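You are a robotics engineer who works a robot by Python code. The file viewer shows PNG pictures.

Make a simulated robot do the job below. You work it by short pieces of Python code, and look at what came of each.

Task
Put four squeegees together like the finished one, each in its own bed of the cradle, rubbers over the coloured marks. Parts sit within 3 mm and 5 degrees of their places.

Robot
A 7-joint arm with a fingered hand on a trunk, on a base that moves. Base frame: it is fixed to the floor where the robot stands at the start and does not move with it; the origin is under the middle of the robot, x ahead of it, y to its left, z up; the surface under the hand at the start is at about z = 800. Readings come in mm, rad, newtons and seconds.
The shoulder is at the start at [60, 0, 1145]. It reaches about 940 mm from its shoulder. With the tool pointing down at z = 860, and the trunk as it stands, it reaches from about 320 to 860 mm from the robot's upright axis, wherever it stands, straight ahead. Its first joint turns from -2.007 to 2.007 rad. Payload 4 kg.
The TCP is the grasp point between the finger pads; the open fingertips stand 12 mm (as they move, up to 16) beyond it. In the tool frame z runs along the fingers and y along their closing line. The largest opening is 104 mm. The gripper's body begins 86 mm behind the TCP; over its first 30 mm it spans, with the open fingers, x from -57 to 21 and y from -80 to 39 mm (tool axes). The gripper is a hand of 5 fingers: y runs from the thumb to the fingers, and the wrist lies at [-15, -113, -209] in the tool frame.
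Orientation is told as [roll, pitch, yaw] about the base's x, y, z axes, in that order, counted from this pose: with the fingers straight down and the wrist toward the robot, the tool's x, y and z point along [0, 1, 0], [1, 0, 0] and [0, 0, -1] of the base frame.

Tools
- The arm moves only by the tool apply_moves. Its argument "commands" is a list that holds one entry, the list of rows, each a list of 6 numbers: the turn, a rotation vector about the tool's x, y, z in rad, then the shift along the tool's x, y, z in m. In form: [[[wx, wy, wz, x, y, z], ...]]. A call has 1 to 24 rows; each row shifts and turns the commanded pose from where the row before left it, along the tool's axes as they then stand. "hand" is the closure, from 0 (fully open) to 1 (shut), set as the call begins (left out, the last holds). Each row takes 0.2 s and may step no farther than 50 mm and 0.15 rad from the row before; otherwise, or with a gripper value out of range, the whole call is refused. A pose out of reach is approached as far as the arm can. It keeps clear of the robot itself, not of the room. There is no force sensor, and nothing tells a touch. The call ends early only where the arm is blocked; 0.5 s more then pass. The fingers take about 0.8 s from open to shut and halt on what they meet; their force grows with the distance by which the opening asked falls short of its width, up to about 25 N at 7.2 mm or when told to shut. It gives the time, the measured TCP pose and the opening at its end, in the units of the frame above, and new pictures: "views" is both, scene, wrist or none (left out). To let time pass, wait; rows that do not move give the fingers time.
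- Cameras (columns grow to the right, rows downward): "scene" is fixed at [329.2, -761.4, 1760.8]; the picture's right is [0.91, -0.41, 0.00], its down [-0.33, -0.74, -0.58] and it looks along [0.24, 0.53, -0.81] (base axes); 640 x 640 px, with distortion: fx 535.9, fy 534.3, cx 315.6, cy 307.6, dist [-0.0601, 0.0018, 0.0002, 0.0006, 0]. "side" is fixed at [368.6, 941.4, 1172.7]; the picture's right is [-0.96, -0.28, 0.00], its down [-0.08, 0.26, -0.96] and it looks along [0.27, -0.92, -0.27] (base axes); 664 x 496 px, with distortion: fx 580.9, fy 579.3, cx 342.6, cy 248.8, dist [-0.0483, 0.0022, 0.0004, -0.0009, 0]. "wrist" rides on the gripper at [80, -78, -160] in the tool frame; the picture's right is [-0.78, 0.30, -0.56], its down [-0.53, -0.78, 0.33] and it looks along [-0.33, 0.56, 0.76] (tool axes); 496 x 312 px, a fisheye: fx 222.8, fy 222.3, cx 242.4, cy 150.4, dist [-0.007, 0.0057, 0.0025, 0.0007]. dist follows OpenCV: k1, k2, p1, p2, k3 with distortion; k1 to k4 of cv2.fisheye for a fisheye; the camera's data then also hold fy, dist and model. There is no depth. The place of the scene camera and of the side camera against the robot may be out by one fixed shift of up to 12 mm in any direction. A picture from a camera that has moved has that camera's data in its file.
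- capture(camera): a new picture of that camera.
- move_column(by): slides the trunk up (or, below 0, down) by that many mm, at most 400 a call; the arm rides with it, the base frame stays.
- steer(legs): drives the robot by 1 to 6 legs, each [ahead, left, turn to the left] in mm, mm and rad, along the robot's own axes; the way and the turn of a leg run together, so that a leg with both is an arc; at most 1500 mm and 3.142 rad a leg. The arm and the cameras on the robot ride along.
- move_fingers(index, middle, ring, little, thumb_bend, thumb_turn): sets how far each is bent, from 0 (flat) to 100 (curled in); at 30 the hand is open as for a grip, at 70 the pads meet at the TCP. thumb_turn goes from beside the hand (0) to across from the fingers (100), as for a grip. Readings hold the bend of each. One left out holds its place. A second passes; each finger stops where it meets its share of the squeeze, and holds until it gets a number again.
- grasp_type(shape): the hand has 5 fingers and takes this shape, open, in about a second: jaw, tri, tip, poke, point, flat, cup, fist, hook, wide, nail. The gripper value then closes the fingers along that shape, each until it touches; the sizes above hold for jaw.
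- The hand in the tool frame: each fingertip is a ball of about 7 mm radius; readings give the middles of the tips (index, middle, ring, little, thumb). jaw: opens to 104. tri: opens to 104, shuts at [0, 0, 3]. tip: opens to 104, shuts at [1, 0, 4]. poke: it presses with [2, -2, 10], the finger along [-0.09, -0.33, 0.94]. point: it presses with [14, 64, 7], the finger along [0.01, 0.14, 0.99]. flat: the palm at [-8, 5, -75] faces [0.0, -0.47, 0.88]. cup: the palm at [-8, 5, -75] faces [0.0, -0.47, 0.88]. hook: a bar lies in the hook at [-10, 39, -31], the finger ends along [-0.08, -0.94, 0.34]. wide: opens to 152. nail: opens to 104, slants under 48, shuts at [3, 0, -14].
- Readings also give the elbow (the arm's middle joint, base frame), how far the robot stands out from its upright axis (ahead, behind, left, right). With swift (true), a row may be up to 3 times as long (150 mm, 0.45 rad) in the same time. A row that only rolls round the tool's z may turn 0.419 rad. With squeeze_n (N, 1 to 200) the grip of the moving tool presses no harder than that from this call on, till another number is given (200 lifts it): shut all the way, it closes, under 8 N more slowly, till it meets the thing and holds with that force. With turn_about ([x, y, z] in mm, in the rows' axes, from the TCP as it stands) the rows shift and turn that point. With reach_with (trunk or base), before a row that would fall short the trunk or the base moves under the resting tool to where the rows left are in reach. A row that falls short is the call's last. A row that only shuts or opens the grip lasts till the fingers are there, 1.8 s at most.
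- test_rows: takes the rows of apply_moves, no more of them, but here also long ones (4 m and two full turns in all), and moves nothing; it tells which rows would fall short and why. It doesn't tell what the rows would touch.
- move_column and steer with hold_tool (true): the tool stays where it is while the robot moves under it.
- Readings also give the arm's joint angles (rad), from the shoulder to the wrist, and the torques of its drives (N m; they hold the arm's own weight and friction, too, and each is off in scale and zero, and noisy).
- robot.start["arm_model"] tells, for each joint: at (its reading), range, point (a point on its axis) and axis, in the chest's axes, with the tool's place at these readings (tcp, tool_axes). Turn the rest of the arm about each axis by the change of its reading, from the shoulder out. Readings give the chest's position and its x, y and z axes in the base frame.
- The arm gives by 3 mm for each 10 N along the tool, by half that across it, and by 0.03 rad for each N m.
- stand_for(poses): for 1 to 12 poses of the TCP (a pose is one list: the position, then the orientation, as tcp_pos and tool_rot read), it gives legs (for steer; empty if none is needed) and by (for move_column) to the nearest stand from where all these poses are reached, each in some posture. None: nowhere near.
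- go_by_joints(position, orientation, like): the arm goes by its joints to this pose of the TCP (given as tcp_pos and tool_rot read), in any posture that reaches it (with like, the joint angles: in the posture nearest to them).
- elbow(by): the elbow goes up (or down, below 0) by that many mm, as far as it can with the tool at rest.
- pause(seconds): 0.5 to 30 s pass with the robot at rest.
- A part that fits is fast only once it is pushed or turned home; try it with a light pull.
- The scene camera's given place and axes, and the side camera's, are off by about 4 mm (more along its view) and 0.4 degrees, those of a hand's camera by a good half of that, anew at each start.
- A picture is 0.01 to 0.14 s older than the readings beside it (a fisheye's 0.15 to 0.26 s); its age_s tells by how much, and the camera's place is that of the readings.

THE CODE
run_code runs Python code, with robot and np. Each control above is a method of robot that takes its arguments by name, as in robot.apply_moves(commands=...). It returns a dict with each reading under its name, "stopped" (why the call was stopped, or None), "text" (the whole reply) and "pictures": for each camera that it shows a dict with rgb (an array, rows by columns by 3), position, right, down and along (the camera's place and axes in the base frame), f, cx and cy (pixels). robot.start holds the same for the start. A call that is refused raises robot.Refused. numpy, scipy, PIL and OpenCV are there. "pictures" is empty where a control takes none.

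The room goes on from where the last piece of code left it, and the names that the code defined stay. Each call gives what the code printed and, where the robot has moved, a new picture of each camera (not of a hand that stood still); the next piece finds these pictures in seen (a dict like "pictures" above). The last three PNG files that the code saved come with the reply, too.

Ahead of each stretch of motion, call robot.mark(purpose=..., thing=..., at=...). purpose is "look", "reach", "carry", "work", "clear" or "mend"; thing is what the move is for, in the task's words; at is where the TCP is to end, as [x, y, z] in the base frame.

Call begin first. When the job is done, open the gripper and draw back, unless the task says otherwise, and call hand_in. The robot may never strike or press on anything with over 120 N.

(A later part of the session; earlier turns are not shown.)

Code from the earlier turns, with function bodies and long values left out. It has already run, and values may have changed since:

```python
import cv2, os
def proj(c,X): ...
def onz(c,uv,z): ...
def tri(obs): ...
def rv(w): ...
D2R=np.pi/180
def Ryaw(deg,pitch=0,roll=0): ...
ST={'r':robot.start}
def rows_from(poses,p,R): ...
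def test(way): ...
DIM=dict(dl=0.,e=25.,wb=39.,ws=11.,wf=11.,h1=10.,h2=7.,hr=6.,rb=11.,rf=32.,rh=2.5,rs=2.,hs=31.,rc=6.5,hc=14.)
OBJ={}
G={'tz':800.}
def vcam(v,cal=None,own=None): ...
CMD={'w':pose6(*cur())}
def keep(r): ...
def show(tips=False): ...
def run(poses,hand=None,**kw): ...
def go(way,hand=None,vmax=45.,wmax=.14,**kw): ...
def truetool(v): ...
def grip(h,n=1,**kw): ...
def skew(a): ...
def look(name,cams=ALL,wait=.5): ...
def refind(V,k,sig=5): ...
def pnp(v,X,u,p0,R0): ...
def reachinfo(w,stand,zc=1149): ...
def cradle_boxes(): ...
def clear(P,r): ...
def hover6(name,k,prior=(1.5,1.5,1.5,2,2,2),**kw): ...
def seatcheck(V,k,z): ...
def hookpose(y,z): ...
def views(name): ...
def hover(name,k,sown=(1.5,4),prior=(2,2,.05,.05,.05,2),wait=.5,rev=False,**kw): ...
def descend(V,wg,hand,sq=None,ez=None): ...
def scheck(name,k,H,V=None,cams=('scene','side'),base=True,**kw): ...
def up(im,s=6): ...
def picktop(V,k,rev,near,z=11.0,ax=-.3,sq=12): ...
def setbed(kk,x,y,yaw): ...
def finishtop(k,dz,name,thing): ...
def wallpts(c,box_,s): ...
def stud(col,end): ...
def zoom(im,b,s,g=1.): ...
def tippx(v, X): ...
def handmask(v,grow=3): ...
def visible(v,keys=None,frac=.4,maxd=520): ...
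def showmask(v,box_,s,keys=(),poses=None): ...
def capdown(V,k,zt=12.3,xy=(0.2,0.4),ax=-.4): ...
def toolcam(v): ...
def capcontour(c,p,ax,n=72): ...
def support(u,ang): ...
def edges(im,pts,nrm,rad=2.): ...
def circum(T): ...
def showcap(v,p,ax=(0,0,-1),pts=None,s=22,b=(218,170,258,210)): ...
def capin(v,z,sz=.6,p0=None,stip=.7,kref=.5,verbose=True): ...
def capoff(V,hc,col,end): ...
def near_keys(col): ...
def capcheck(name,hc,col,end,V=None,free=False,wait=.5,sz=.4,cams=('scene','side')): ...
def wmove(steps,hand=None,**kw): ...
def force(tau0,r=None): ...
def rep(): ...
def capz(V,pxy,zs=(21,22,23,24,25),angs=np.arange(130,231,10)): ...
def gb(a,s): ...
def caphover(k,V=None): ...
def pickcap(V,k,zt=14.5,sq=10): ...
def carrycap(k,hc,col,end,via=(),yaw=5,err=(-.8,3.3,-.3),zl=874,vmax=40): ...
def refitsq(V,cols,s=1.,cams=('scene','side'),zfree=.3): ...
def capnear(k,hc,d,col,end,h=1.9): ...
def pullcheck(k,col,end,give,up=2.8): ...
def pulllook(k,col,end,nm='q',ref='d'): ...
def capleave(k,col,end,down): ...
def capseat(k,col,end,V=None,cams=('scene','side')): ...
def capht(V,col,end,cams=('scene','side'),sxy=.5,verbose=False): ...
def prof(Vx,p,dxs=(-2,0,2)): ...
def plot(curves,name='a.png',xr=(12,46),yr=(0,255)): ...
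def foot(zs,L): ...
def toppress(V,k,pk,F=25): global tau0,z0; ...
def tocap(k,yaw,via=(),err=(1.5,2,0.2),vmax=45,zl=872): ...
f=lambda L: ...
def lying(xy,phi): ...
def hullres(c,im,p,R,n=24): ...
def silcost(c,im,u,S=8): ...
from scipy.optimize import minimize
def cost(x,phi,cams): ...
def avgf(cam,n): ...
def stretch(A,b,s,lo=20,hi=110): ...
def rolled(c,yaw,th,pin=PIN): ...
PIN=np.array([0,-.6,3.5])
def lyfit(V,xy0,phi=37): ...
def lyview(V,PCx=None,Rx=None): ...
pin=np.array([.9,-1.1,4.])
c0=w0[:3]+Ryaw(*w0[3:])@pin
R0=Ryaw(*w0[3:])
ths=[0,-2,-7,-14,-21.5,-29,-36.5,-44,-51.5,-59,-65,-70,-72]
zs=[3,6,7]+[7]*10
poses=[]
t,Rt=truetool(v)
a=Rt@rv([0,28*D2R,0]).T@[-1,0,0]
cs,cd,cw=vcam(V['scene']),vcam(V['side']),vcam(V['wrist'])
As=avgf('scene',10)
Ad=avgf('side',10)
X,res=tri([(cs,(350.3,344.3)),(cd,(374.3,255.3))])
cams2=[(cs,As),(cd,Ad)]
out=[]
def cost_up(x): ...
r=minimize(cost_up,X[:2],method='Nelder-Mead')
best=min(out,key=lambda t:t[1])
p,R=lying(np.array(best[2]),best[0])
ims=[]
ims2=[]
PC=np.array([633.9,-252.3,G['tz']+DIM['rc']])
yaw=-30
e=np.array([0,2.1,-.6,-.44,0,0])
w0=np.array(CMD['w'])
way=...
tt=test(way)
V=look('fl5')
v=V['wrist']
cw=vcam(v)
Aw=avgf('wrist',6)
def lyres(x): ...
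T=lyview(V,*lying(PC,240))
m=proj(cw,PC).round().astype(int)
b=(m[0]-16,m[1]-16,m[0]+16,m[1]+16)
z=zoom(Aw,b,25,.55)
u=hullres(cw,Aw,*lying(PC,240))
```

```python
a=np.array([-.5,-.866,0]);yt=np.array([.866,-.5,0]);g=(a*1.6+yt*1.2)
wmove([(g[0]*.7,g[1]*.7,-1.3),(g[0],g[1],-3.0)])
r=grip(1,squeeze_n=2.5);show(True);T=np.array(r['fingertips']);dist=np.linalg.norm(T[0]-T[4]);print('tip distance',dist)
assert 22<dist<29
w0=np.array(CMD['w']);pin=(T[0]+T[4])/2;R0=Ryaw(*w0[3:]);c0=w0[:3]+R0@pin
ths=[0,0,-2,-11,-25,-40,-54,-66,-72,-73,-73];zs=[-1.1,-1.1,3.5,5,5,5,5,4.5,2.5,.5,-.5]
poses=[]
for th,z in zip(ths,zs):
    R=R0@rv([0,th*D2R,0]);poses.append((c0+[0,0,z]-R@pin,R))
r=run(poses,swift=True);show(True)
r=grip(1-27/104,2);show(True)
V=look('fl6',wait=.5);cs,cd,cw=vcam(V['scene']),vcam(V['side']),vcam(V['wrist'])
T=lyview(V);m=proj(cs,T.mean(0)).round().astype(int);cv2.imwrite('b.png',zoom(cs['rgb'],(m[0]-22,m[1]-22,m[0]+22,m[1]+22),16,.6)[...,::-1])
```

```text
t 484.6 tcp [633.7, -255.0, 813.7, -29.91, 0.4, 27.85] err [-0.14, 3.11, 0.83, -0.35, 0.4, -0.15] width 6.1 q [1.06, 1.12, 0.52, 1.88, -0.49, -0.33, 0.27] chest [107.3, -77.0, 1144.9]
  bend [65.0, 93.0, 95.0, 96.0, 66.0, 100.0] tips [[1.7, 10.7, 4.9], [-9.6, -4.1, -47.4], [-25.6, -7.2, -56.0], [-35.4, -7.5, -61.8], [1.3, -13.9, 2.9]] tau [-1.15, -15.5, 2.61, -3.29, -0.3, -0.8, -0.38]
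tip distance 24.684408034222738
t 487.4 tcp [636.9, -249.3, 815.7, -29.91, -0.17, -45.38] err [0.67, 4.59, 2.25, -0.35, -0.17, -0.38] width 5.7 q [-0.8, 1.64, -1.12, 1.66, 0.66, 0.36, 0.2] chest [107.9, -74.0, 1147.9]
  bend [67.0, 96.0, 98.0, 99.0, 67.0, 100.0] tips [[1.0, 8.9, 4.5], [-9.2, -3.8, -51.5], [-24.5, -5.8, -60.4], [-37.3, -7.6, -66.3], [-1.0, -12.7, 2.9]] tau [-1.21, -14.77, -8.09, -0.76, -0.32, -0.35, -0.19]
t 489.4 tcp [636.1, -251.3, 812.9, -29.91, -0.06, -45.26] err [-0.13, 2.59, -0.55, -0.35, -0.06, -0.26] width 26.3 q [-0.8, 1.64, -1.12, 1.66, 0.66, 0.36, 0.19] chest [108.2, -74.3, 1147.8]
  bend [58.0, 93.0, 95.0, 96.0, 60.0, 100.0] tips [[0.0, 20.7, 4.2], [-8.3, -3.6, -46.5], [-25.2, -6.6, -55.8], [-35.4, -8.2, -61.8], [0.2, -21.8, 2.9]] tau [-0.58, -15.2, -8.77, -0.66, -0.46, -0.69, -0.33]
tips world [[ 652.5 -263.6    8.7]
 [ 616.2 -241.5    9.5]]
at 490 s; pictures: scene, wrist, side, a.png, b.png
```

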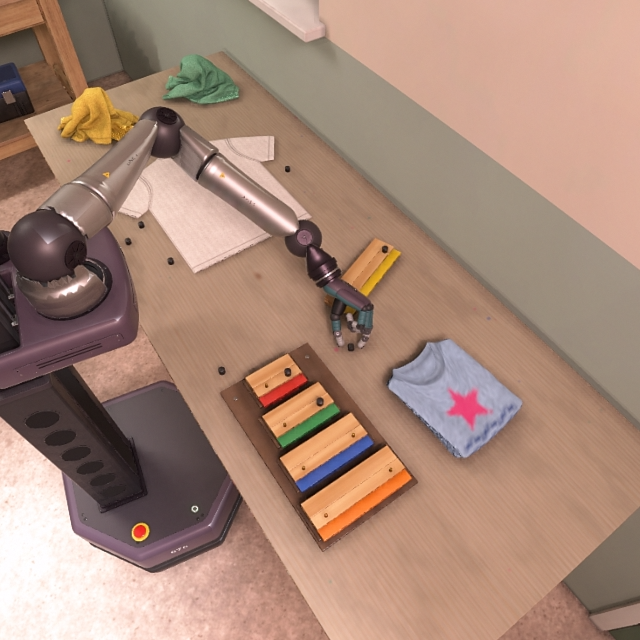

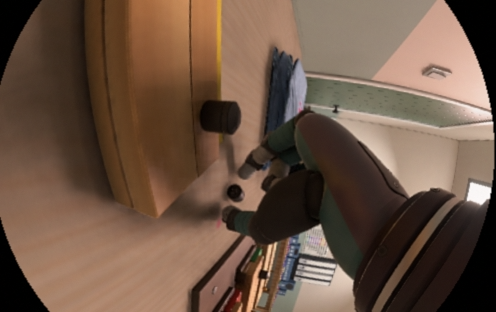

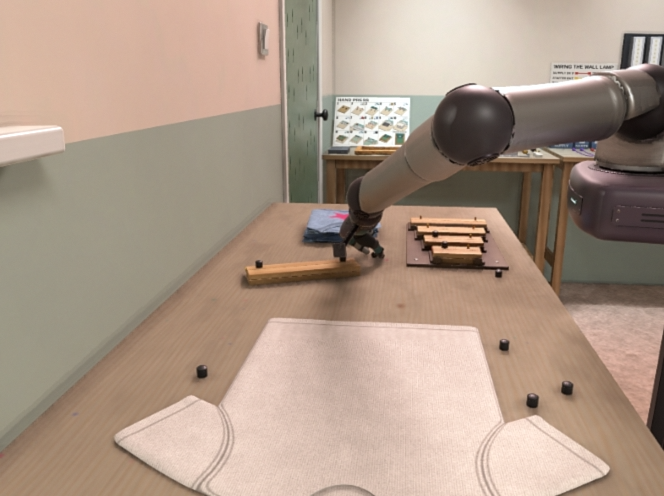

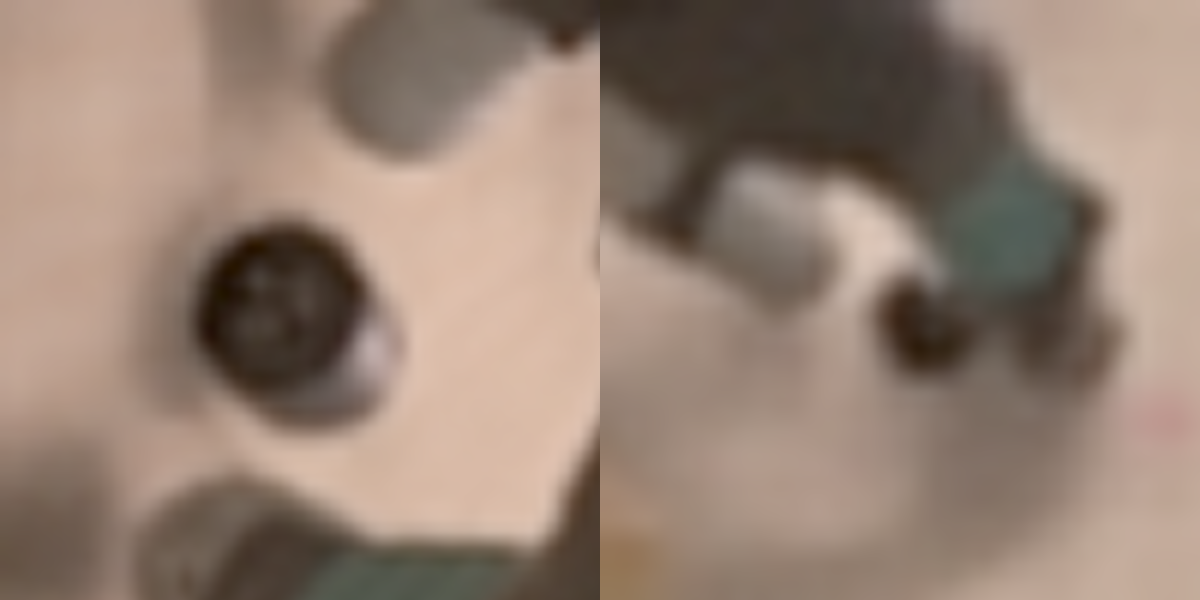

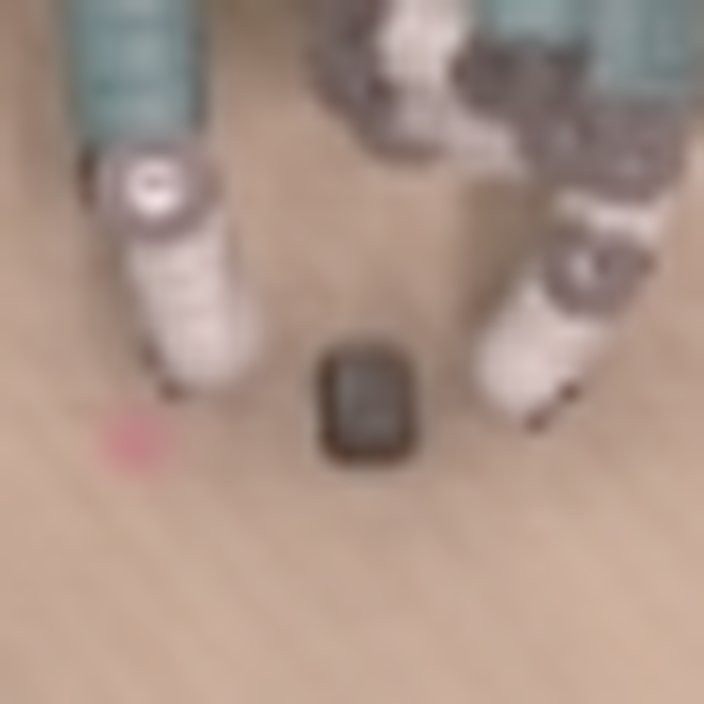

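```python
As=avgf('scene',8);Ad=avgf('side',8);Aw=avgf('wrist',6)
X,res=tri([(cs,(351.0,347.3)),(cw,(235.3,192.6))]);print(X,res,X[2]-G['tz'])
cams2=[(cs,As),(cw,Aw)]
out=[]
for phi in range(210,275,5):
    r=minimize(cost,X[:2],args=(phi,cams2),method='Nelder-Mead',options=dict(xatol=.05,fatol=.01,initial_simplex=X[:2]+np.array([[0,0],[1,0],[0,1]])));out.append((phi,round(float(r.fun),1),r.x.round(1).tolist()))
print(out)
# curled fingers and camera box in the side pictures of both rolled poses
def toolgrid(Vx,cam,pts,b,s):
    c=vcam(Vx[cam]);t,R=truetool(Vx['wrist']);z=zoom(c['rgb'],b,s,.6)
    for X_,r_,colr in pts:
        W=t+R@np.array(X_,float);q=(proj(c,W)-b[:2]+.5)*s-.5;cv2.circle(z,(int(q[0]),int(q[1])),max(1,int(r_*s*c['f']/np.linalg.norm(W-c['position']))),colr,1)
    return z
P=[((-10,22,-36),9,(255,0,0)),((-27,18,-42),9,(0,255,0)),((-42,12,-52),8,(0,255,255))]
V5=views('fl5');V2=views('fl2');V6=views('fl6');V1=views('fl1');Vh=views('cap_4h')
ims=[toolgrid(V5,'side',P,(355,205,420,270),9),toolgrid(V2,'side',P,(350,205,415,270),9),toolgrid(V1,'side',P,(340,185,405,250),9)]
ims2=[toolgrid(V6,'scene',P,(320,290,385,355),9),toolgrid(V6,'side',[((80,-78,-160),2,(255,0,0))],(320,210,385,275),9),toolgrid(views('fl4'),'side',[((80,-78,-160),2,(255,0,0))],(270,210,335,275),9)]
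cv2.imwrite('a.png',np.vstack([np.hstack(ims),np.hstack(ims2)])[...,::-1])
for Vx in (V6,views('fl4')): print(vcam(Vx['wrist'])['position']-[0,0,G['tz']])
```

```text
[ 633.12523818 -259.61377052  807.01867232] [array([-0.01,  0.  ]), array([ 0.01, -0.01])] 5.554288496767413
[(210, 108.8, [632.8, -256.0]), (215, 97.7, [633.7, -253.0]), (220, 107.4, [632.9, -255.6]), (225, 100.9, [633.7, -254.6]), (230, 98.7, [633.6, -254.9]), (235, 97.0, [633.0, -254.3]), (240, 90.3, [633.6, -253.8]), (245, 107.1, [633.2, -258.1]), (250, 99.7, [632.7, -258.4]), (255, 104.5, [632.9, -258.6]), (260, 93.0, [633.6, -252.9]), (265, 91.5, [633.8, -251.2]), (270, 98.2, [634.5, -251.2])]
[653.67161349 -65.51654845  66.08551889]
[741.35193081 -74.94860897  74.98316103]
at 490 s; pictures: a.png
```

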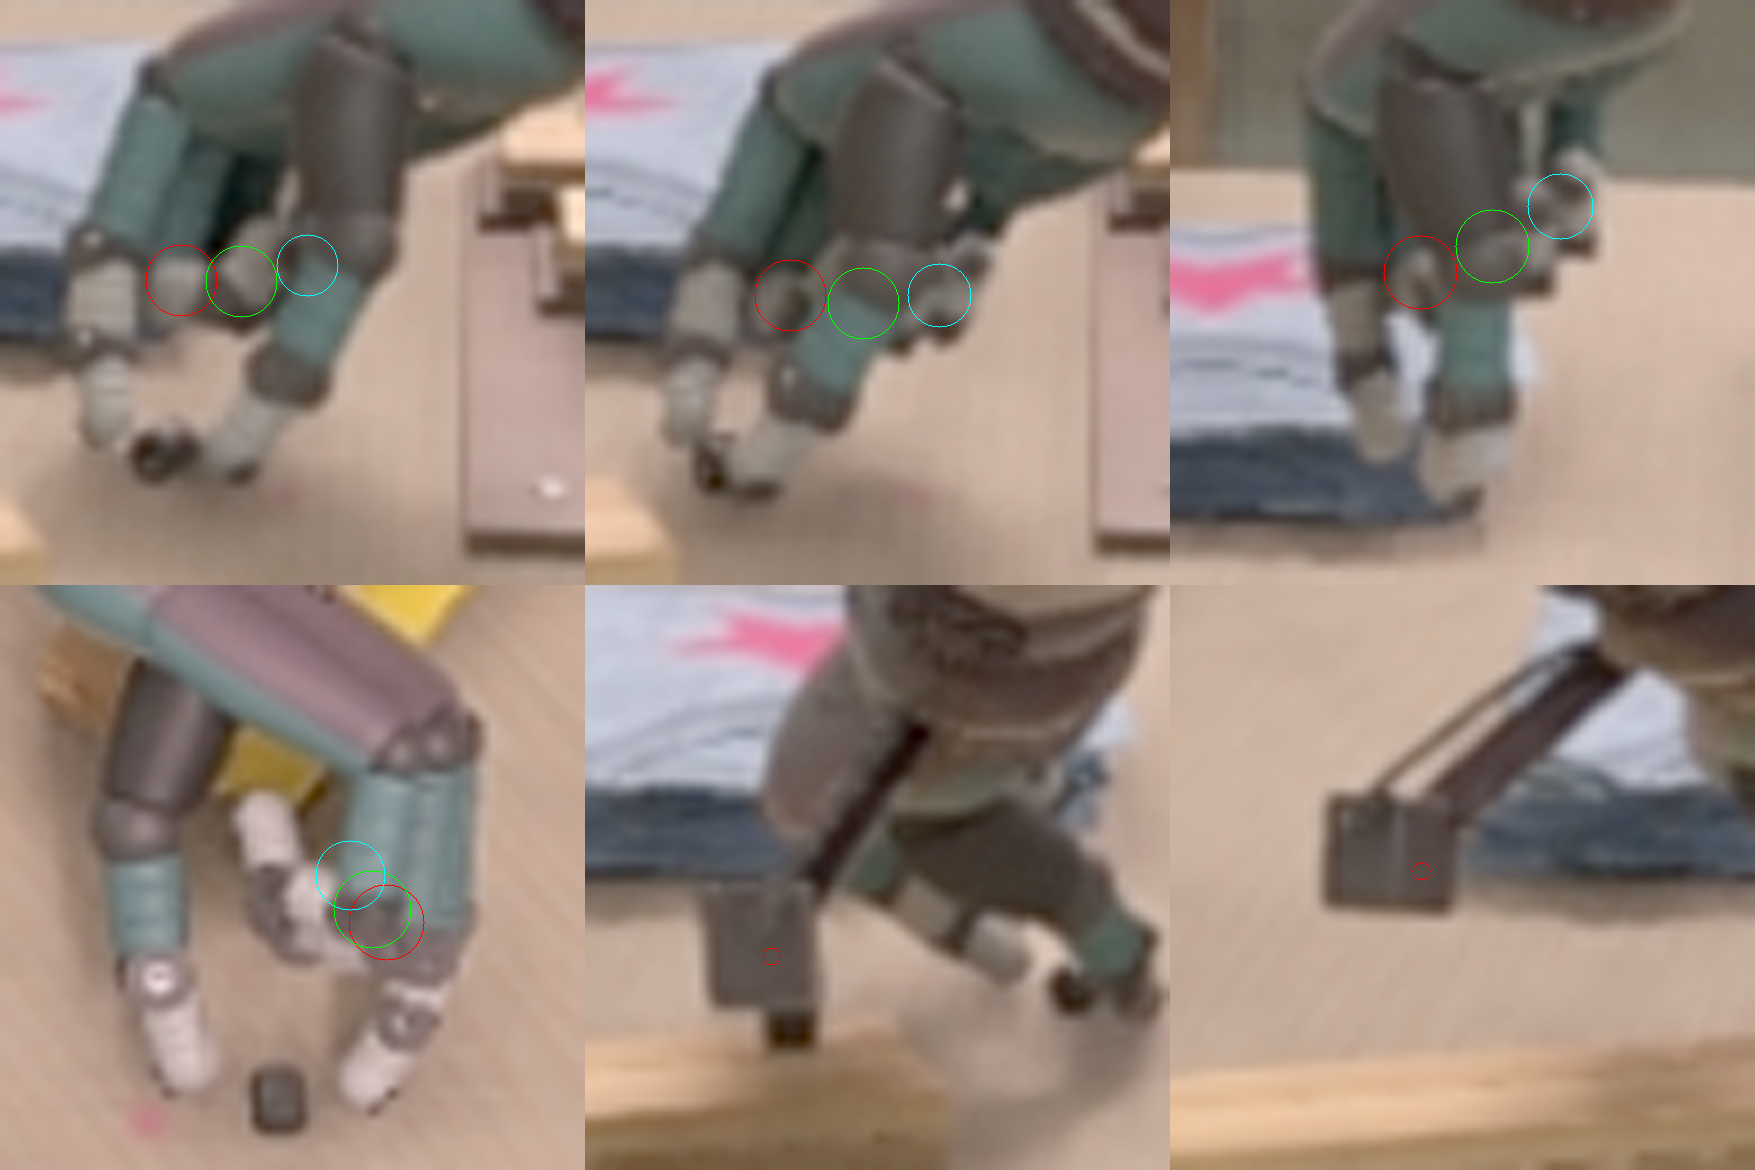

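```python
PC=np.array([633.2,-259.5,G['tz']+6.5]);yaw=-28;PN=np.array([1.5,-.6,-13.5])
e=np.array([0,2.3,-.6,-.4,0,0])
way=[list(rolled(PC+[3,8,18],yaw,-38,PIN)-e),list(rolled(PC+[0,0,26],yaw,8,PIN)-e)]
robot.mark(purpose='mend',thing='fallen cap',at=[float(x) for x in rolled(PC,yaw,24,PN)[:3]])
tt=test(way);assert 'every row' in tt,tt
go(way,vmax=16,wmax=.14)
keep(robot.grasp_type(shape='nail'))
way=[list(rolled(PC+[0,0,27],yaw,18,PN)-e),list(rolled(PC+[0,0,7],yaw,24,PN)-e)]
go(way,hand=1-26/104,vmax=6,wmax=.08)
V=look('fl7');show(True)
v=V['wrist'];cw=vcam(v);Aw=avgf('wrist',6)
T=lyview(V,*lying(PC,242));print(T.mean(0)-PC)
m=proj(cw,PC).round().astype(int);b=(m[0]-22,m[1]-22,m[0]+22,m[1]+22);z=zoom(Aw,b,18,.55);u=hullres(cw,Aw,*lying(PC,242));cv2.polylines(z,[((u-b[:2]+.5)*18-.5).round().astype(np.int32)],True,(0,255,255),1)
cd=vcam(V['side']);m=proj(cd,PC).round().astype(int)
cv2.imwrite('b.png',np.hstack([z,zoom(cd['rgb'],(m[0]-33,m[1]-50,m[0]+33,m[1]+16),12,.6)])[...,::-1])
```

```text
t 496.7 tcp [636.6, -255.2, 801.4, -27.96, 0.17, 24.18] err [0.94, 3.24, -1.22, -0.36, 0.17, 0.18] width 26.4 q [1.02, 1.13, 0.51, 1.86, -0.37, -0.32, 0.1] chest [108.0, -76.7, 1146.4]
  bend [71.0, 93.0, 95.0, 96.0, 50.0, 100.0] tips [[2.0, 20.5, -14.5], [-8.7, -3.7, -47.0], [-25.2, -6.6, -55.8], [-35.4, -8.2, -61.8], [1.8, -21.3, -15.3]] tau [-1.02, -16.64, 3.06, -3.73, -0.32, -1.03, -0.34]
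tips world [[ 650.2 -269.8   16.2]
 [ 613.1 -250.6   17. ]]
[-1.52675551 -0.69281529 10.12348112]
at 497 s; pictures: scene, wrist, side, a.png, b.png
```

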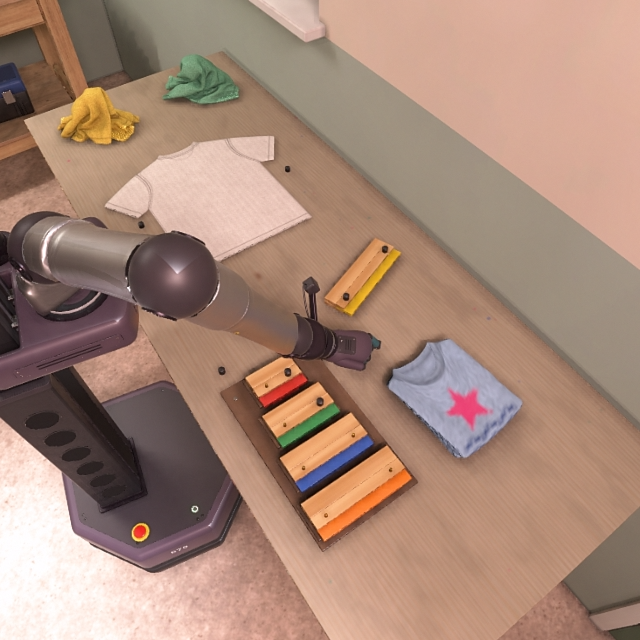

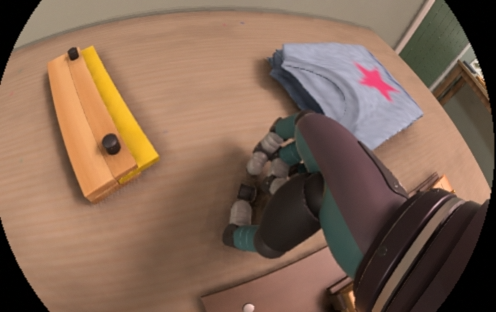

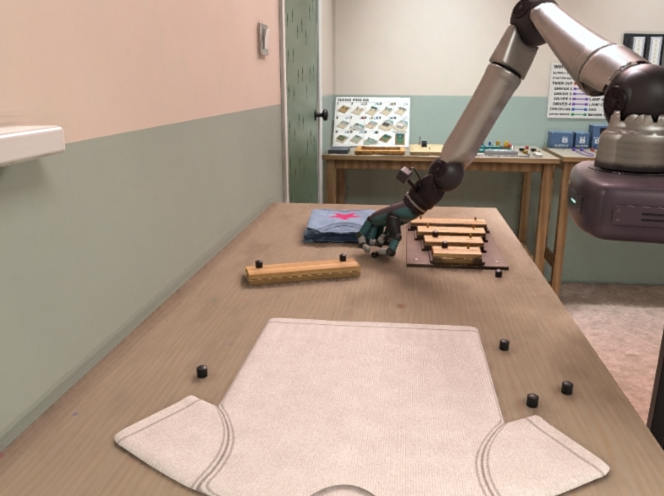

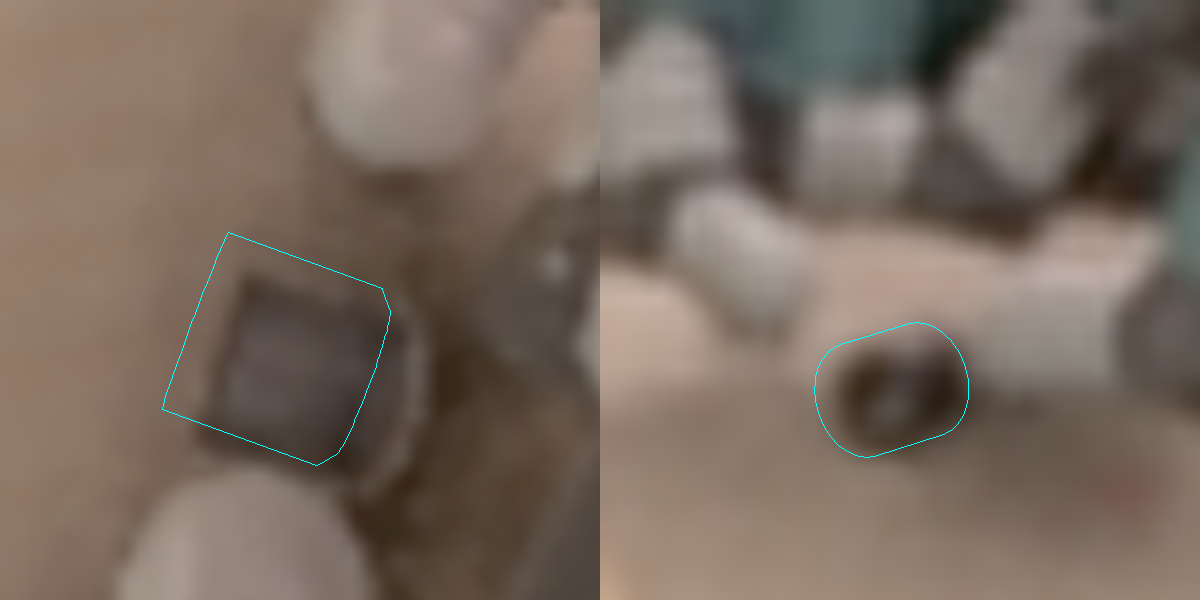

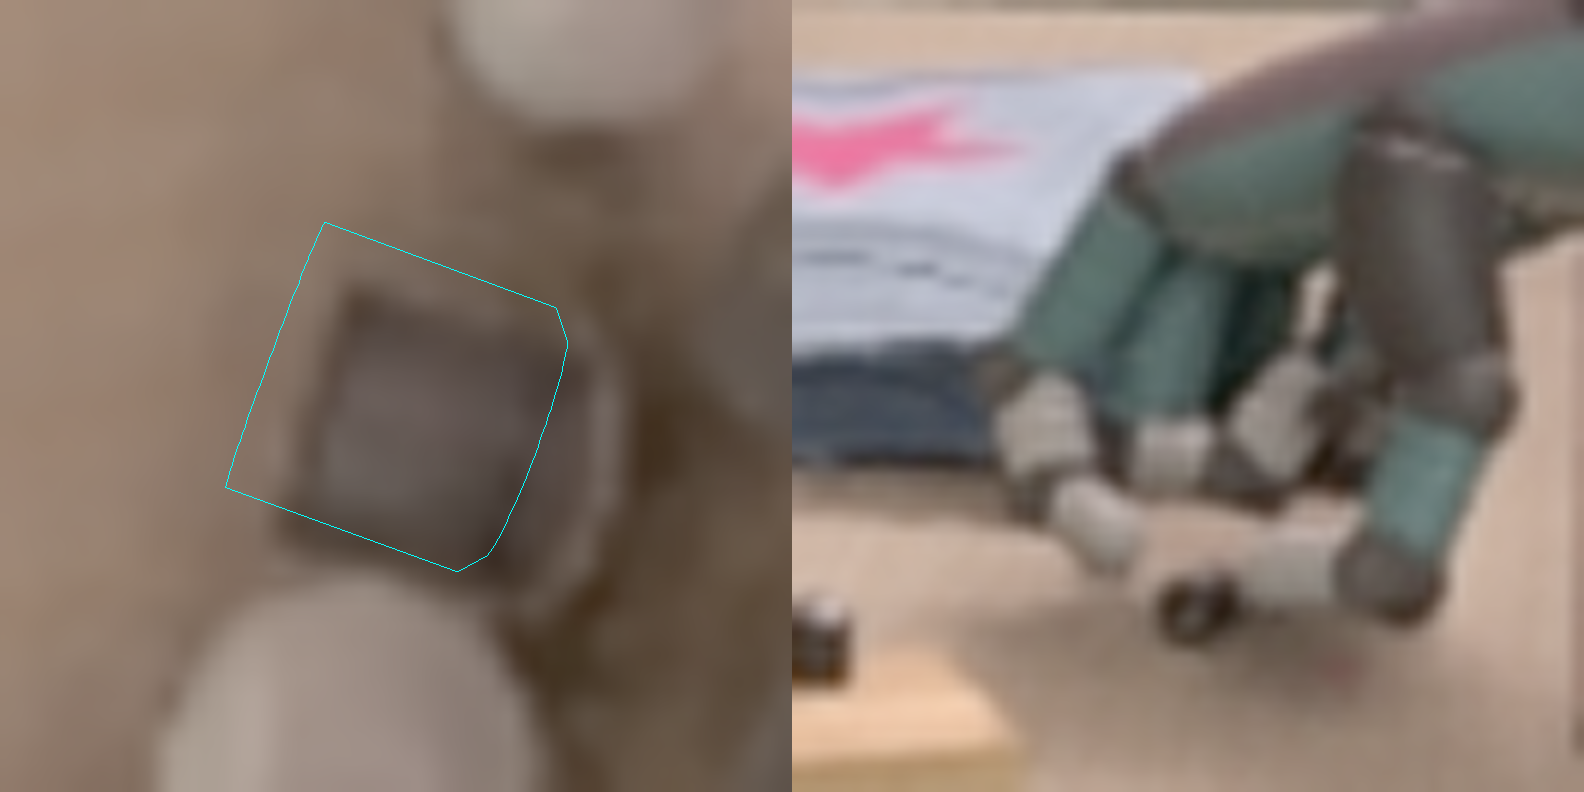

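```python
tau0=np.array(ST['r']['joint torques']);z0=ST['r']['tcp_pos'][2]-CMD['w'][2]
w0=np.array(CMD['w']);R0=Ryaw(*w0[3:]);pin=np.array([1.9,-.4,-14.9]);c0=w0[:3]+R0@pin;a=np.array([-.44,-.9,0])
poses=[]
for s,z in ((.4,-1.5),(.85,-4.5),(1,-7.5),(1,-9.2)):
    R=rv([0,0,4*s*D2R])@R0;poses.append((c0+a*2.4*s+[0,0,z]-R@pin,R))
run(poses);rep()
r=grip(1,squeeze_n=5);rep();print(r['gripper_width'])
V=look('fl8',wait=0);T=lyview(V);print(np.linalg.norm(T[0]-T[1]))
cd=vcam(V['side']);m=proj(cd,PC).round().astype(int);cv2.imwrite('b.png',zoom(cd['rgb'],(m[0]-33,m[1]-40,m[0]+33,m[1]+16),14,.6)[...,::-1])
```

```text
497.8 z 793.5 give 1.3 F [-0.7 -0.1  1.9] [[2.0, 20.5, -14.5], [-8.7, -3.7, -47.0], [1.8, -21.3, -15.3]]
498.7 z 793.0 give 0.8 F [-0.4 -0.5  1.6] [[4.5, 11.0, -13.1], [-8.7, -3.7, -47.0], [2.7, -16.9, -16.0]]
14.0
tips world [[ 644.5 -264.2    7.3]
 [ 617.8 -255.3    9.2]]
28.108005976945343
at 499 s; pictures: scene, wrist, side, a.png, b.png
```

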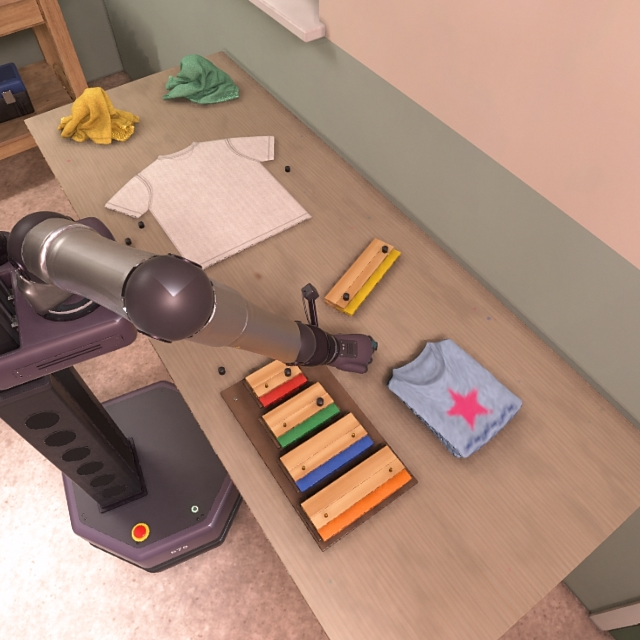

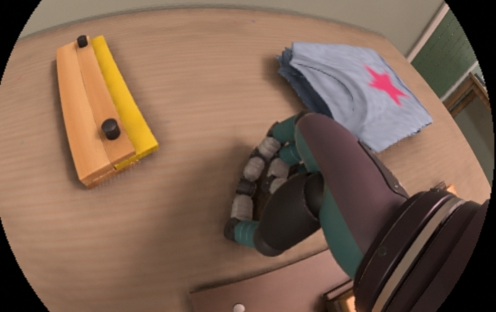

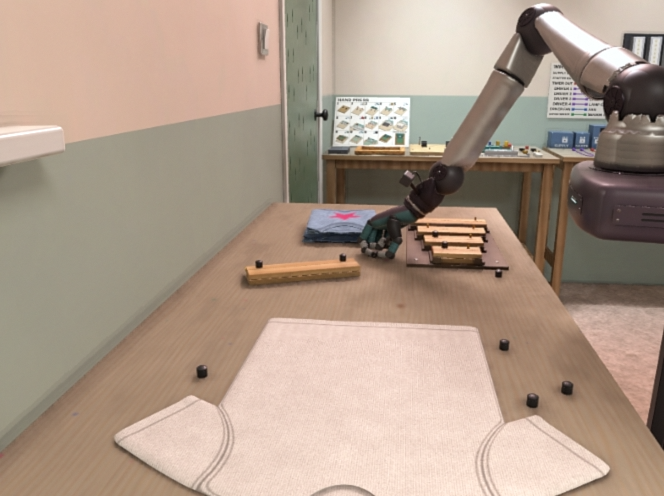

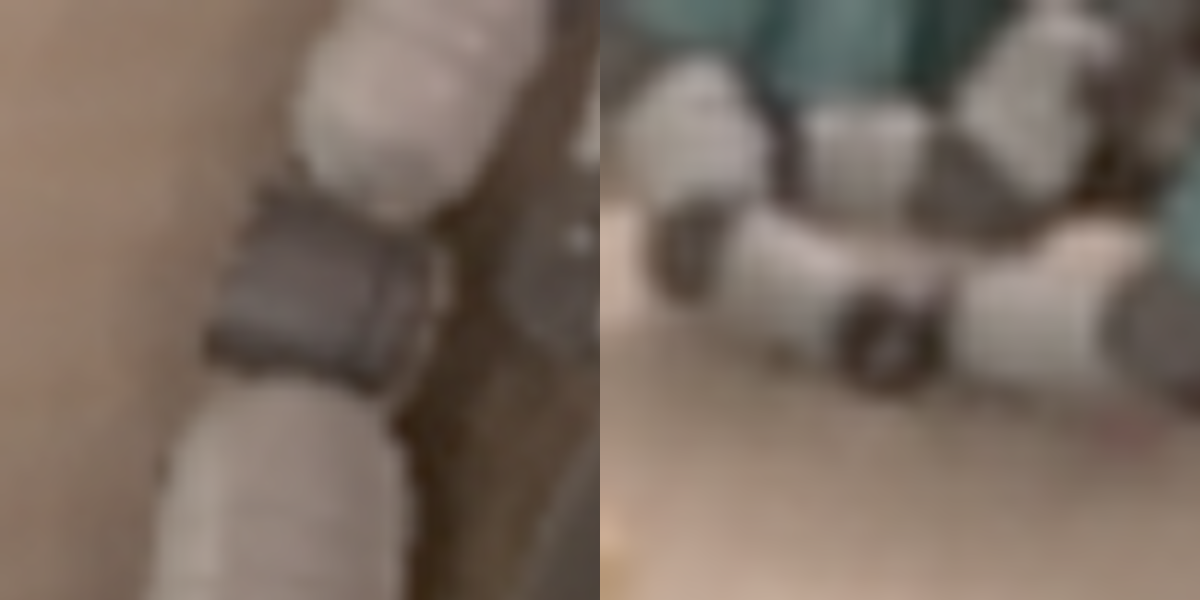

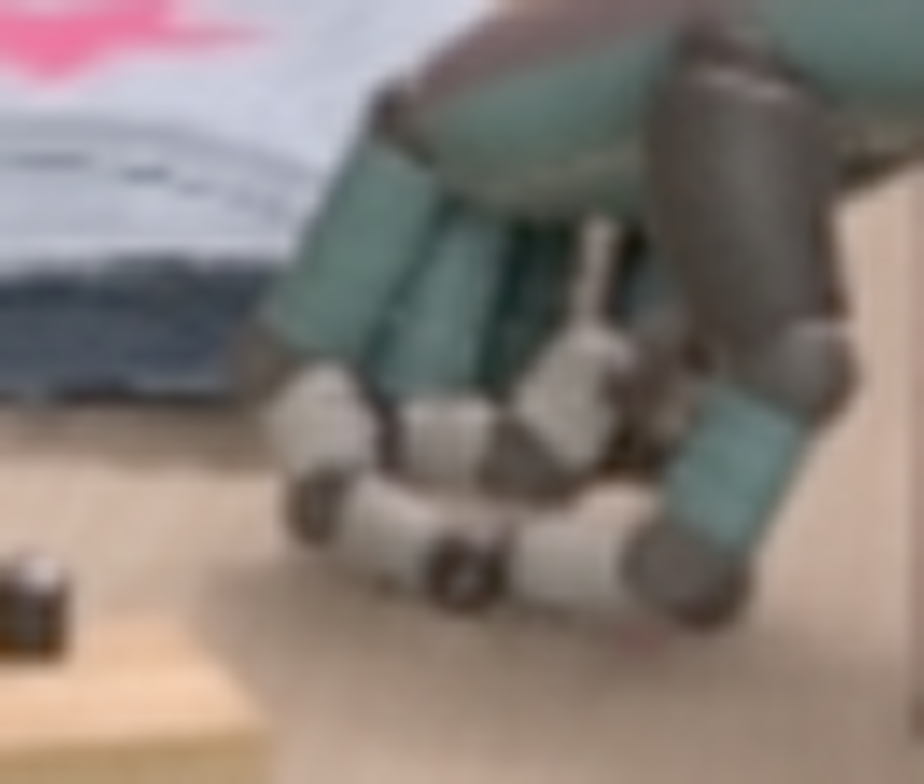

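```python
T=np.array(ST['r']['fingertips']);pin=(T[0]+T[4])/2
w0=np.array(CMD['w']);R0=Ryaw(*w0[3:]);c0=w0[:3]+R0@pin
ths=[0,-2,-8,-16,-24,-32,-40,-48,-56,-64,-71,-76,-78];zs=[3,7,8.5,9,9,9,9,9,8.5,8,7,6,5]
poses=[]
for th,z in zip(ths,zs):
    R=R0@rv([0,th*D2R,0]);poses.append((c0+[0,0,z]-R@pin,R))
tt=robot.test_rows(commands=[rows_from(poses,w0[:3],R0)])['text'];assert 'every row' in tt,tt
r=run(poses);show(True);T=np.array(r['fingertips']);print('tip distance',np.linalg.norm(T[0]-T[4]))
V=look('fl9',wait=0);T=lyview(V);print(vcam(V['wrist'])['position']-[0,0,G['tz']])
cs=vcam(V['scene']);m=proj(cs,T.mean(0)).round().astype(int);cv2.imwrite('b.png',zoom(cs['rgb'],(m[0]-22,m[1]-22,m[0]+22,m[1]+22),16,.6)[...,::-1])
```

```text
t 502.5 tcp [627.9, -272.4, 806.2, -23.89, 0.11, -54.09] err [0.16, 3.18, -1.34, -0.29, 0.11, -0.09] width 8.5 q [-0.86, 1.82, -1.19, 1.68, 0.84, 0.33, 0.01] chest [109.1, -74.4, 1146.0]
  bend [75.0, 98.0, 99.0, 100.0, 50.0, 100.0] tips [[4.0, 7.4, -13.3], [-8.3, -4.2, -55.3], [-24.4, -6.2, -61.1], [-35.9, -6.9, -66.3], [3.6, -17.5, -14.8]] tau [-0.61, -14.97, -8.72, 1.54, -0.4, -0.77, -0.33]
tip distance 24.94834663860513
tips world [[ 639.5 -263.5   10.1]
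 [ 617.1 -252.5   11.4]]
[627.93164897 -80.75401491  33.72705093]
at 502 s; pictures: scene, wrist, side, a.png, b.png
```

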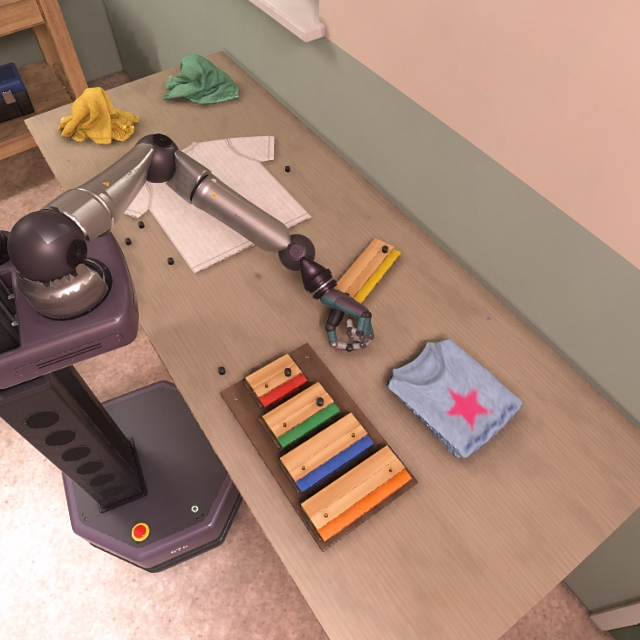

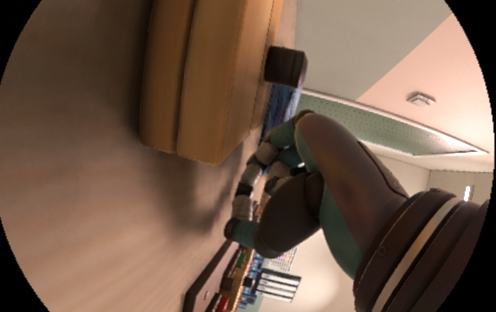

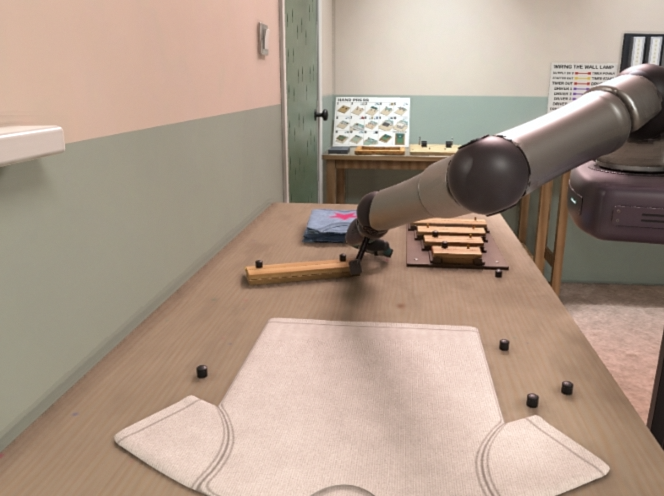

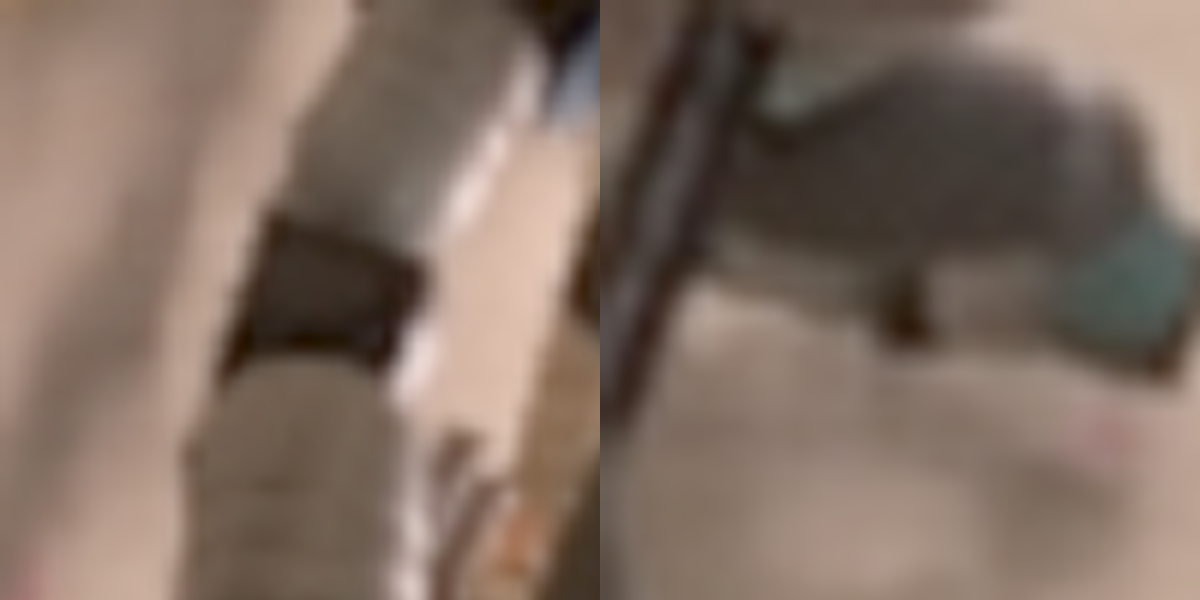

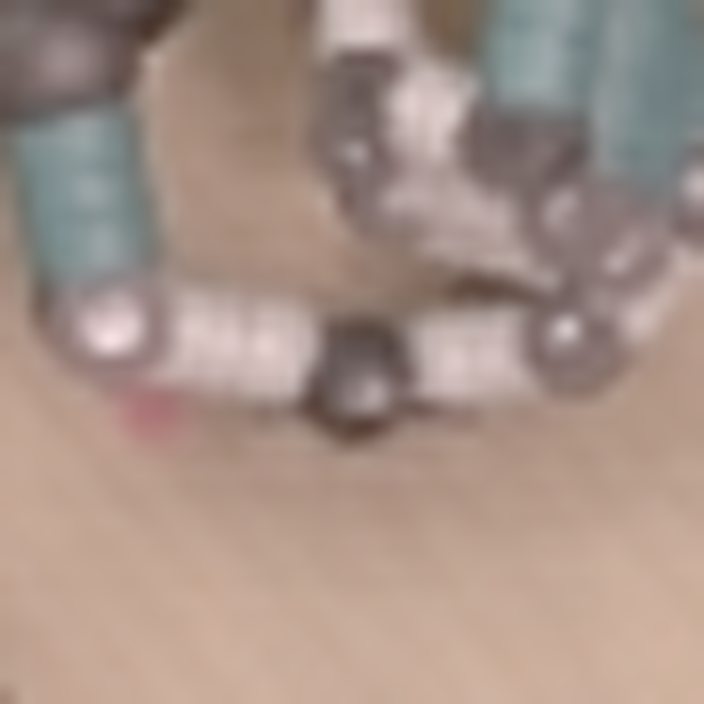

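```python
tau0=np.array(ST['r']['joint torques']);z0=ST['r']['tcp_pos'][2]-CMD['w'][2]
wmove([(0,0,-2),(0,0,-3.6)]);rep()
F=force(tau0)
if F[2]<2.2:
    wmove([(0,0,-1.5)]);rep()
r=grip(1-24/104,2);rep()
V=look('fla',wait=.5);T=lyview(V)
cs=vcam(V['scene']);m=proj(cs,T.mean(0)).round().astype(int);cv2.imwrite('b.png',zoom(cs['rgb'],(m[0]-22,m[1]-22,m[0]+22,m[1]+22),16,.6)[...,::-1])
```

```text
503.2 z 803.2 give 0.6 F [ 0.5 -1.2  0. ] [[4.0, 7.4, -13.3], [-8.3, -4.2, -55.3], [3.6, -17.5, -14.8]]
503.6 z 801.9 give 0.8 F [ 0.4 -0.3  0.9] [[4.0, 7.4, -13.3], [-8.3, -4.2, -55.3], [3.8, -17.2, -16.4]]
505.3 z 801.5 give 0.4 F [ 0.4 -0.7 -0.3] [[1.9, 20.3, -13.3], [-8.2, -3.5, -46.7], [2.7, -21.0, -14.3]]
tips world [[ 650.7 -270.4    5.8]
 [ 614.7 -252.8    6.4]]
at 506 s; pictures: scene, wrist, side, a.png, b.png
```

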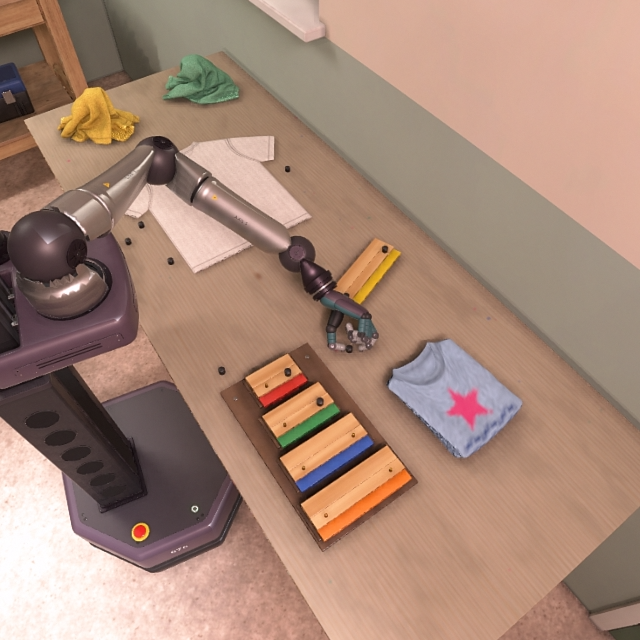

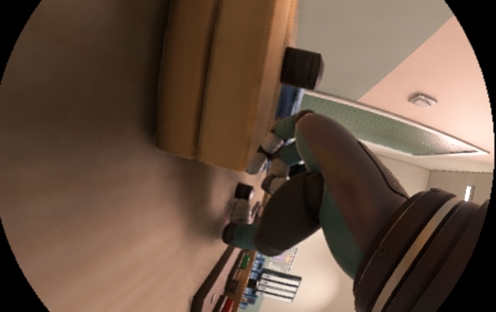

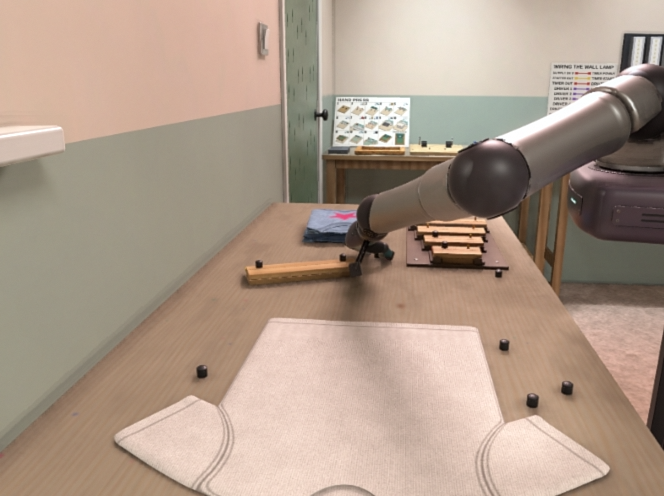

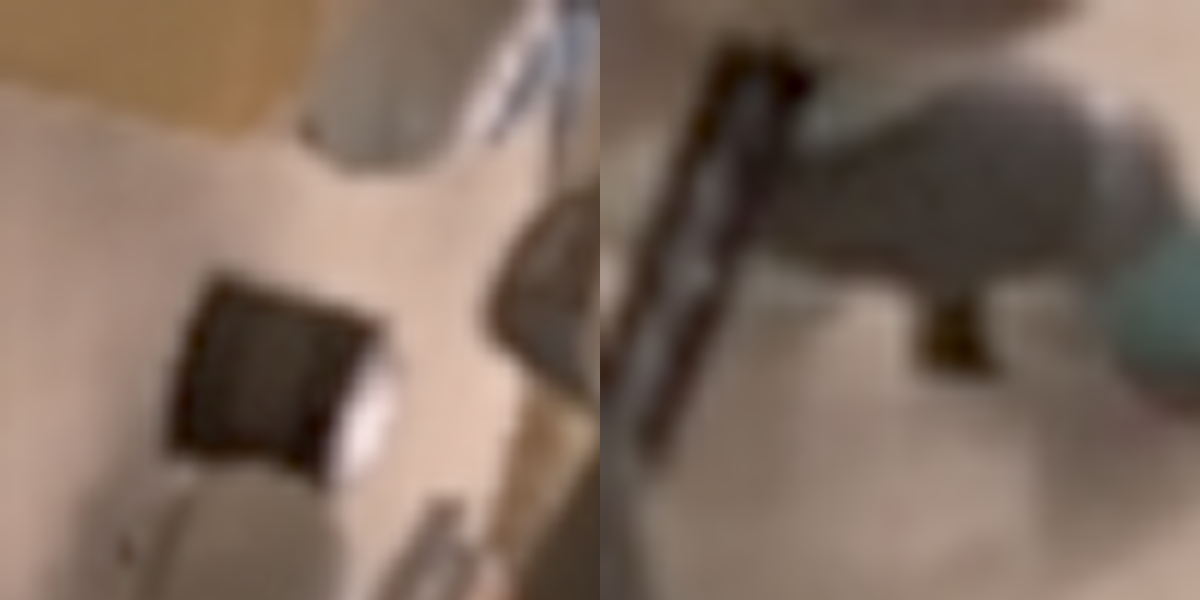

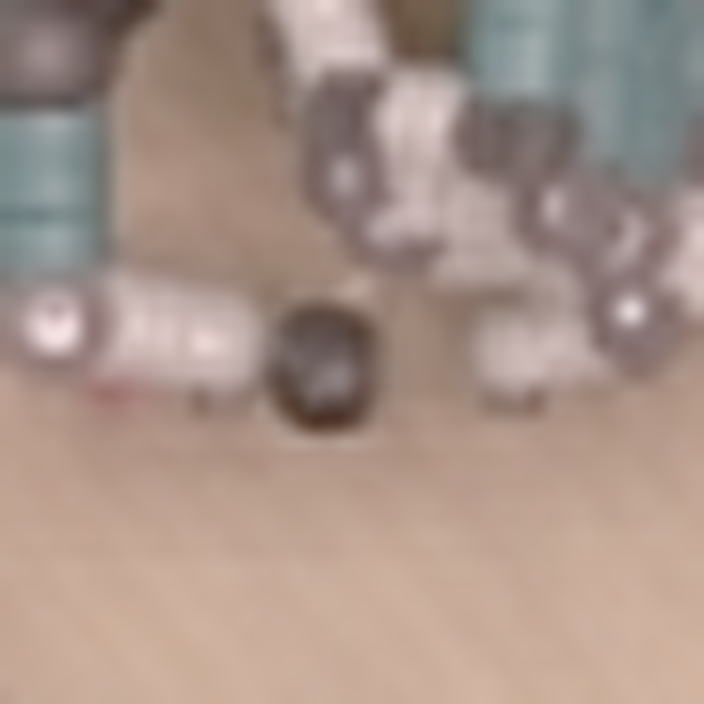

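```python
k='cap_4';cs=vcam(V['scene']);cw=vcam(V['wrist'])
p0=onz(cs,(m[0]-22+322/16-.5,m[1]-22+368/16-.5),G['tz']+6.3);OBJ[k].update(p=np.r_[p0[:2],G['tz']],R=np.eye(3),held=False);OBJ[k].pop('dz',None);print(p0)
w0=np.array(CMD['w']);R0=Ryaw(*w0[3:]);pin=np.array([2.3,-.4,-13.8]);c0=w0[:3]+R0@pin;yt=R0[:,1]
robot.mark(purpose='mend',thing='fallen cap',at=[float(p0[0]),float(p0[1]),G['tz']+13])
poses=[]
for dy,z,th in ((2.5,1,0),(4.5,6,0),(4.5,14,2),(4,23,8),(3,32,15.5),(1,40,23),(0,46,30.5),(-2,50,38),(-4,52,45),(-5,53,51),(-6,53,54)):
    R=rv([0,0,th/54*12*D2R])@R0@rv([0,th*D2R,0]);poses.append((c0+yt*dy+[0,0,z]-R@pin,R))
run(poses);show()
keep(robot.grasp_type(shape='tri'))
pc=OBJ[k]['p'];w0=np.array(CMD['w']);wh=np.array([pc[0]-.5,pc[1]-2.5,G['tz']+30,-5,-.5,0])
go([list(wh)],hand=1-26/104,vmax=5)
V=caphover(k)
```

```text
[ 627.04387524 -260.60157189  807.76438382]
t 508.6 tcp [626.4, -263.0, 847.7, -12.09, 0.0, -0.11] err [-0.41, 0.88, -0.19, -0.49, -0.0, -0.11] width 26.4 q [0.67, 0.85, 0.23, 1.93, -0.18, -0.24, -0.17] chest [107.9, -76.5, 1147.3]
t 512.5 tcp [627.0, -260.5, 830.7, -5.21, -0.29, 0.23] err [0.46, 2.6, -0.76, -0.21, 0.21, 0.23] width 24.6 q [0.78, 0.92, 0.33, 1.9, -0.32, -0.23, -0.22] chest [108.0, -77.7, 1144.1]
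  bend [60.0, 60.0, 95.0, 96.0, 62.0, 100.0] tips [[9.2, 20.0, 3.8], [-8.9, 20.9, 3.9], [-25.1, -6.7, -54.4], [-36.2, -7.5, -60.2], [-0.6, -21.0, 3.8]] tau [-0.87, -16.3, 1.33, -5.18, -0.18, -1.06, -0.34]
own [ 0.9  0.  -0.5 -0.6  0.1 -0. ] cmderr [-0.23  2.42 -1.15 -0.32  0.26  0.18] {'wr:cap_4': 2.2, 'sc:cap_4': 1.9, 'si:cap_4': 1.3} its 7 step 0.04
moved [ 2.94 -1.52 -0.  ] in tool [-1.18  3.66 28.86] [25.2 25.  25. ]
at 512 s; pictures: scene, wrist, side, a.png
```

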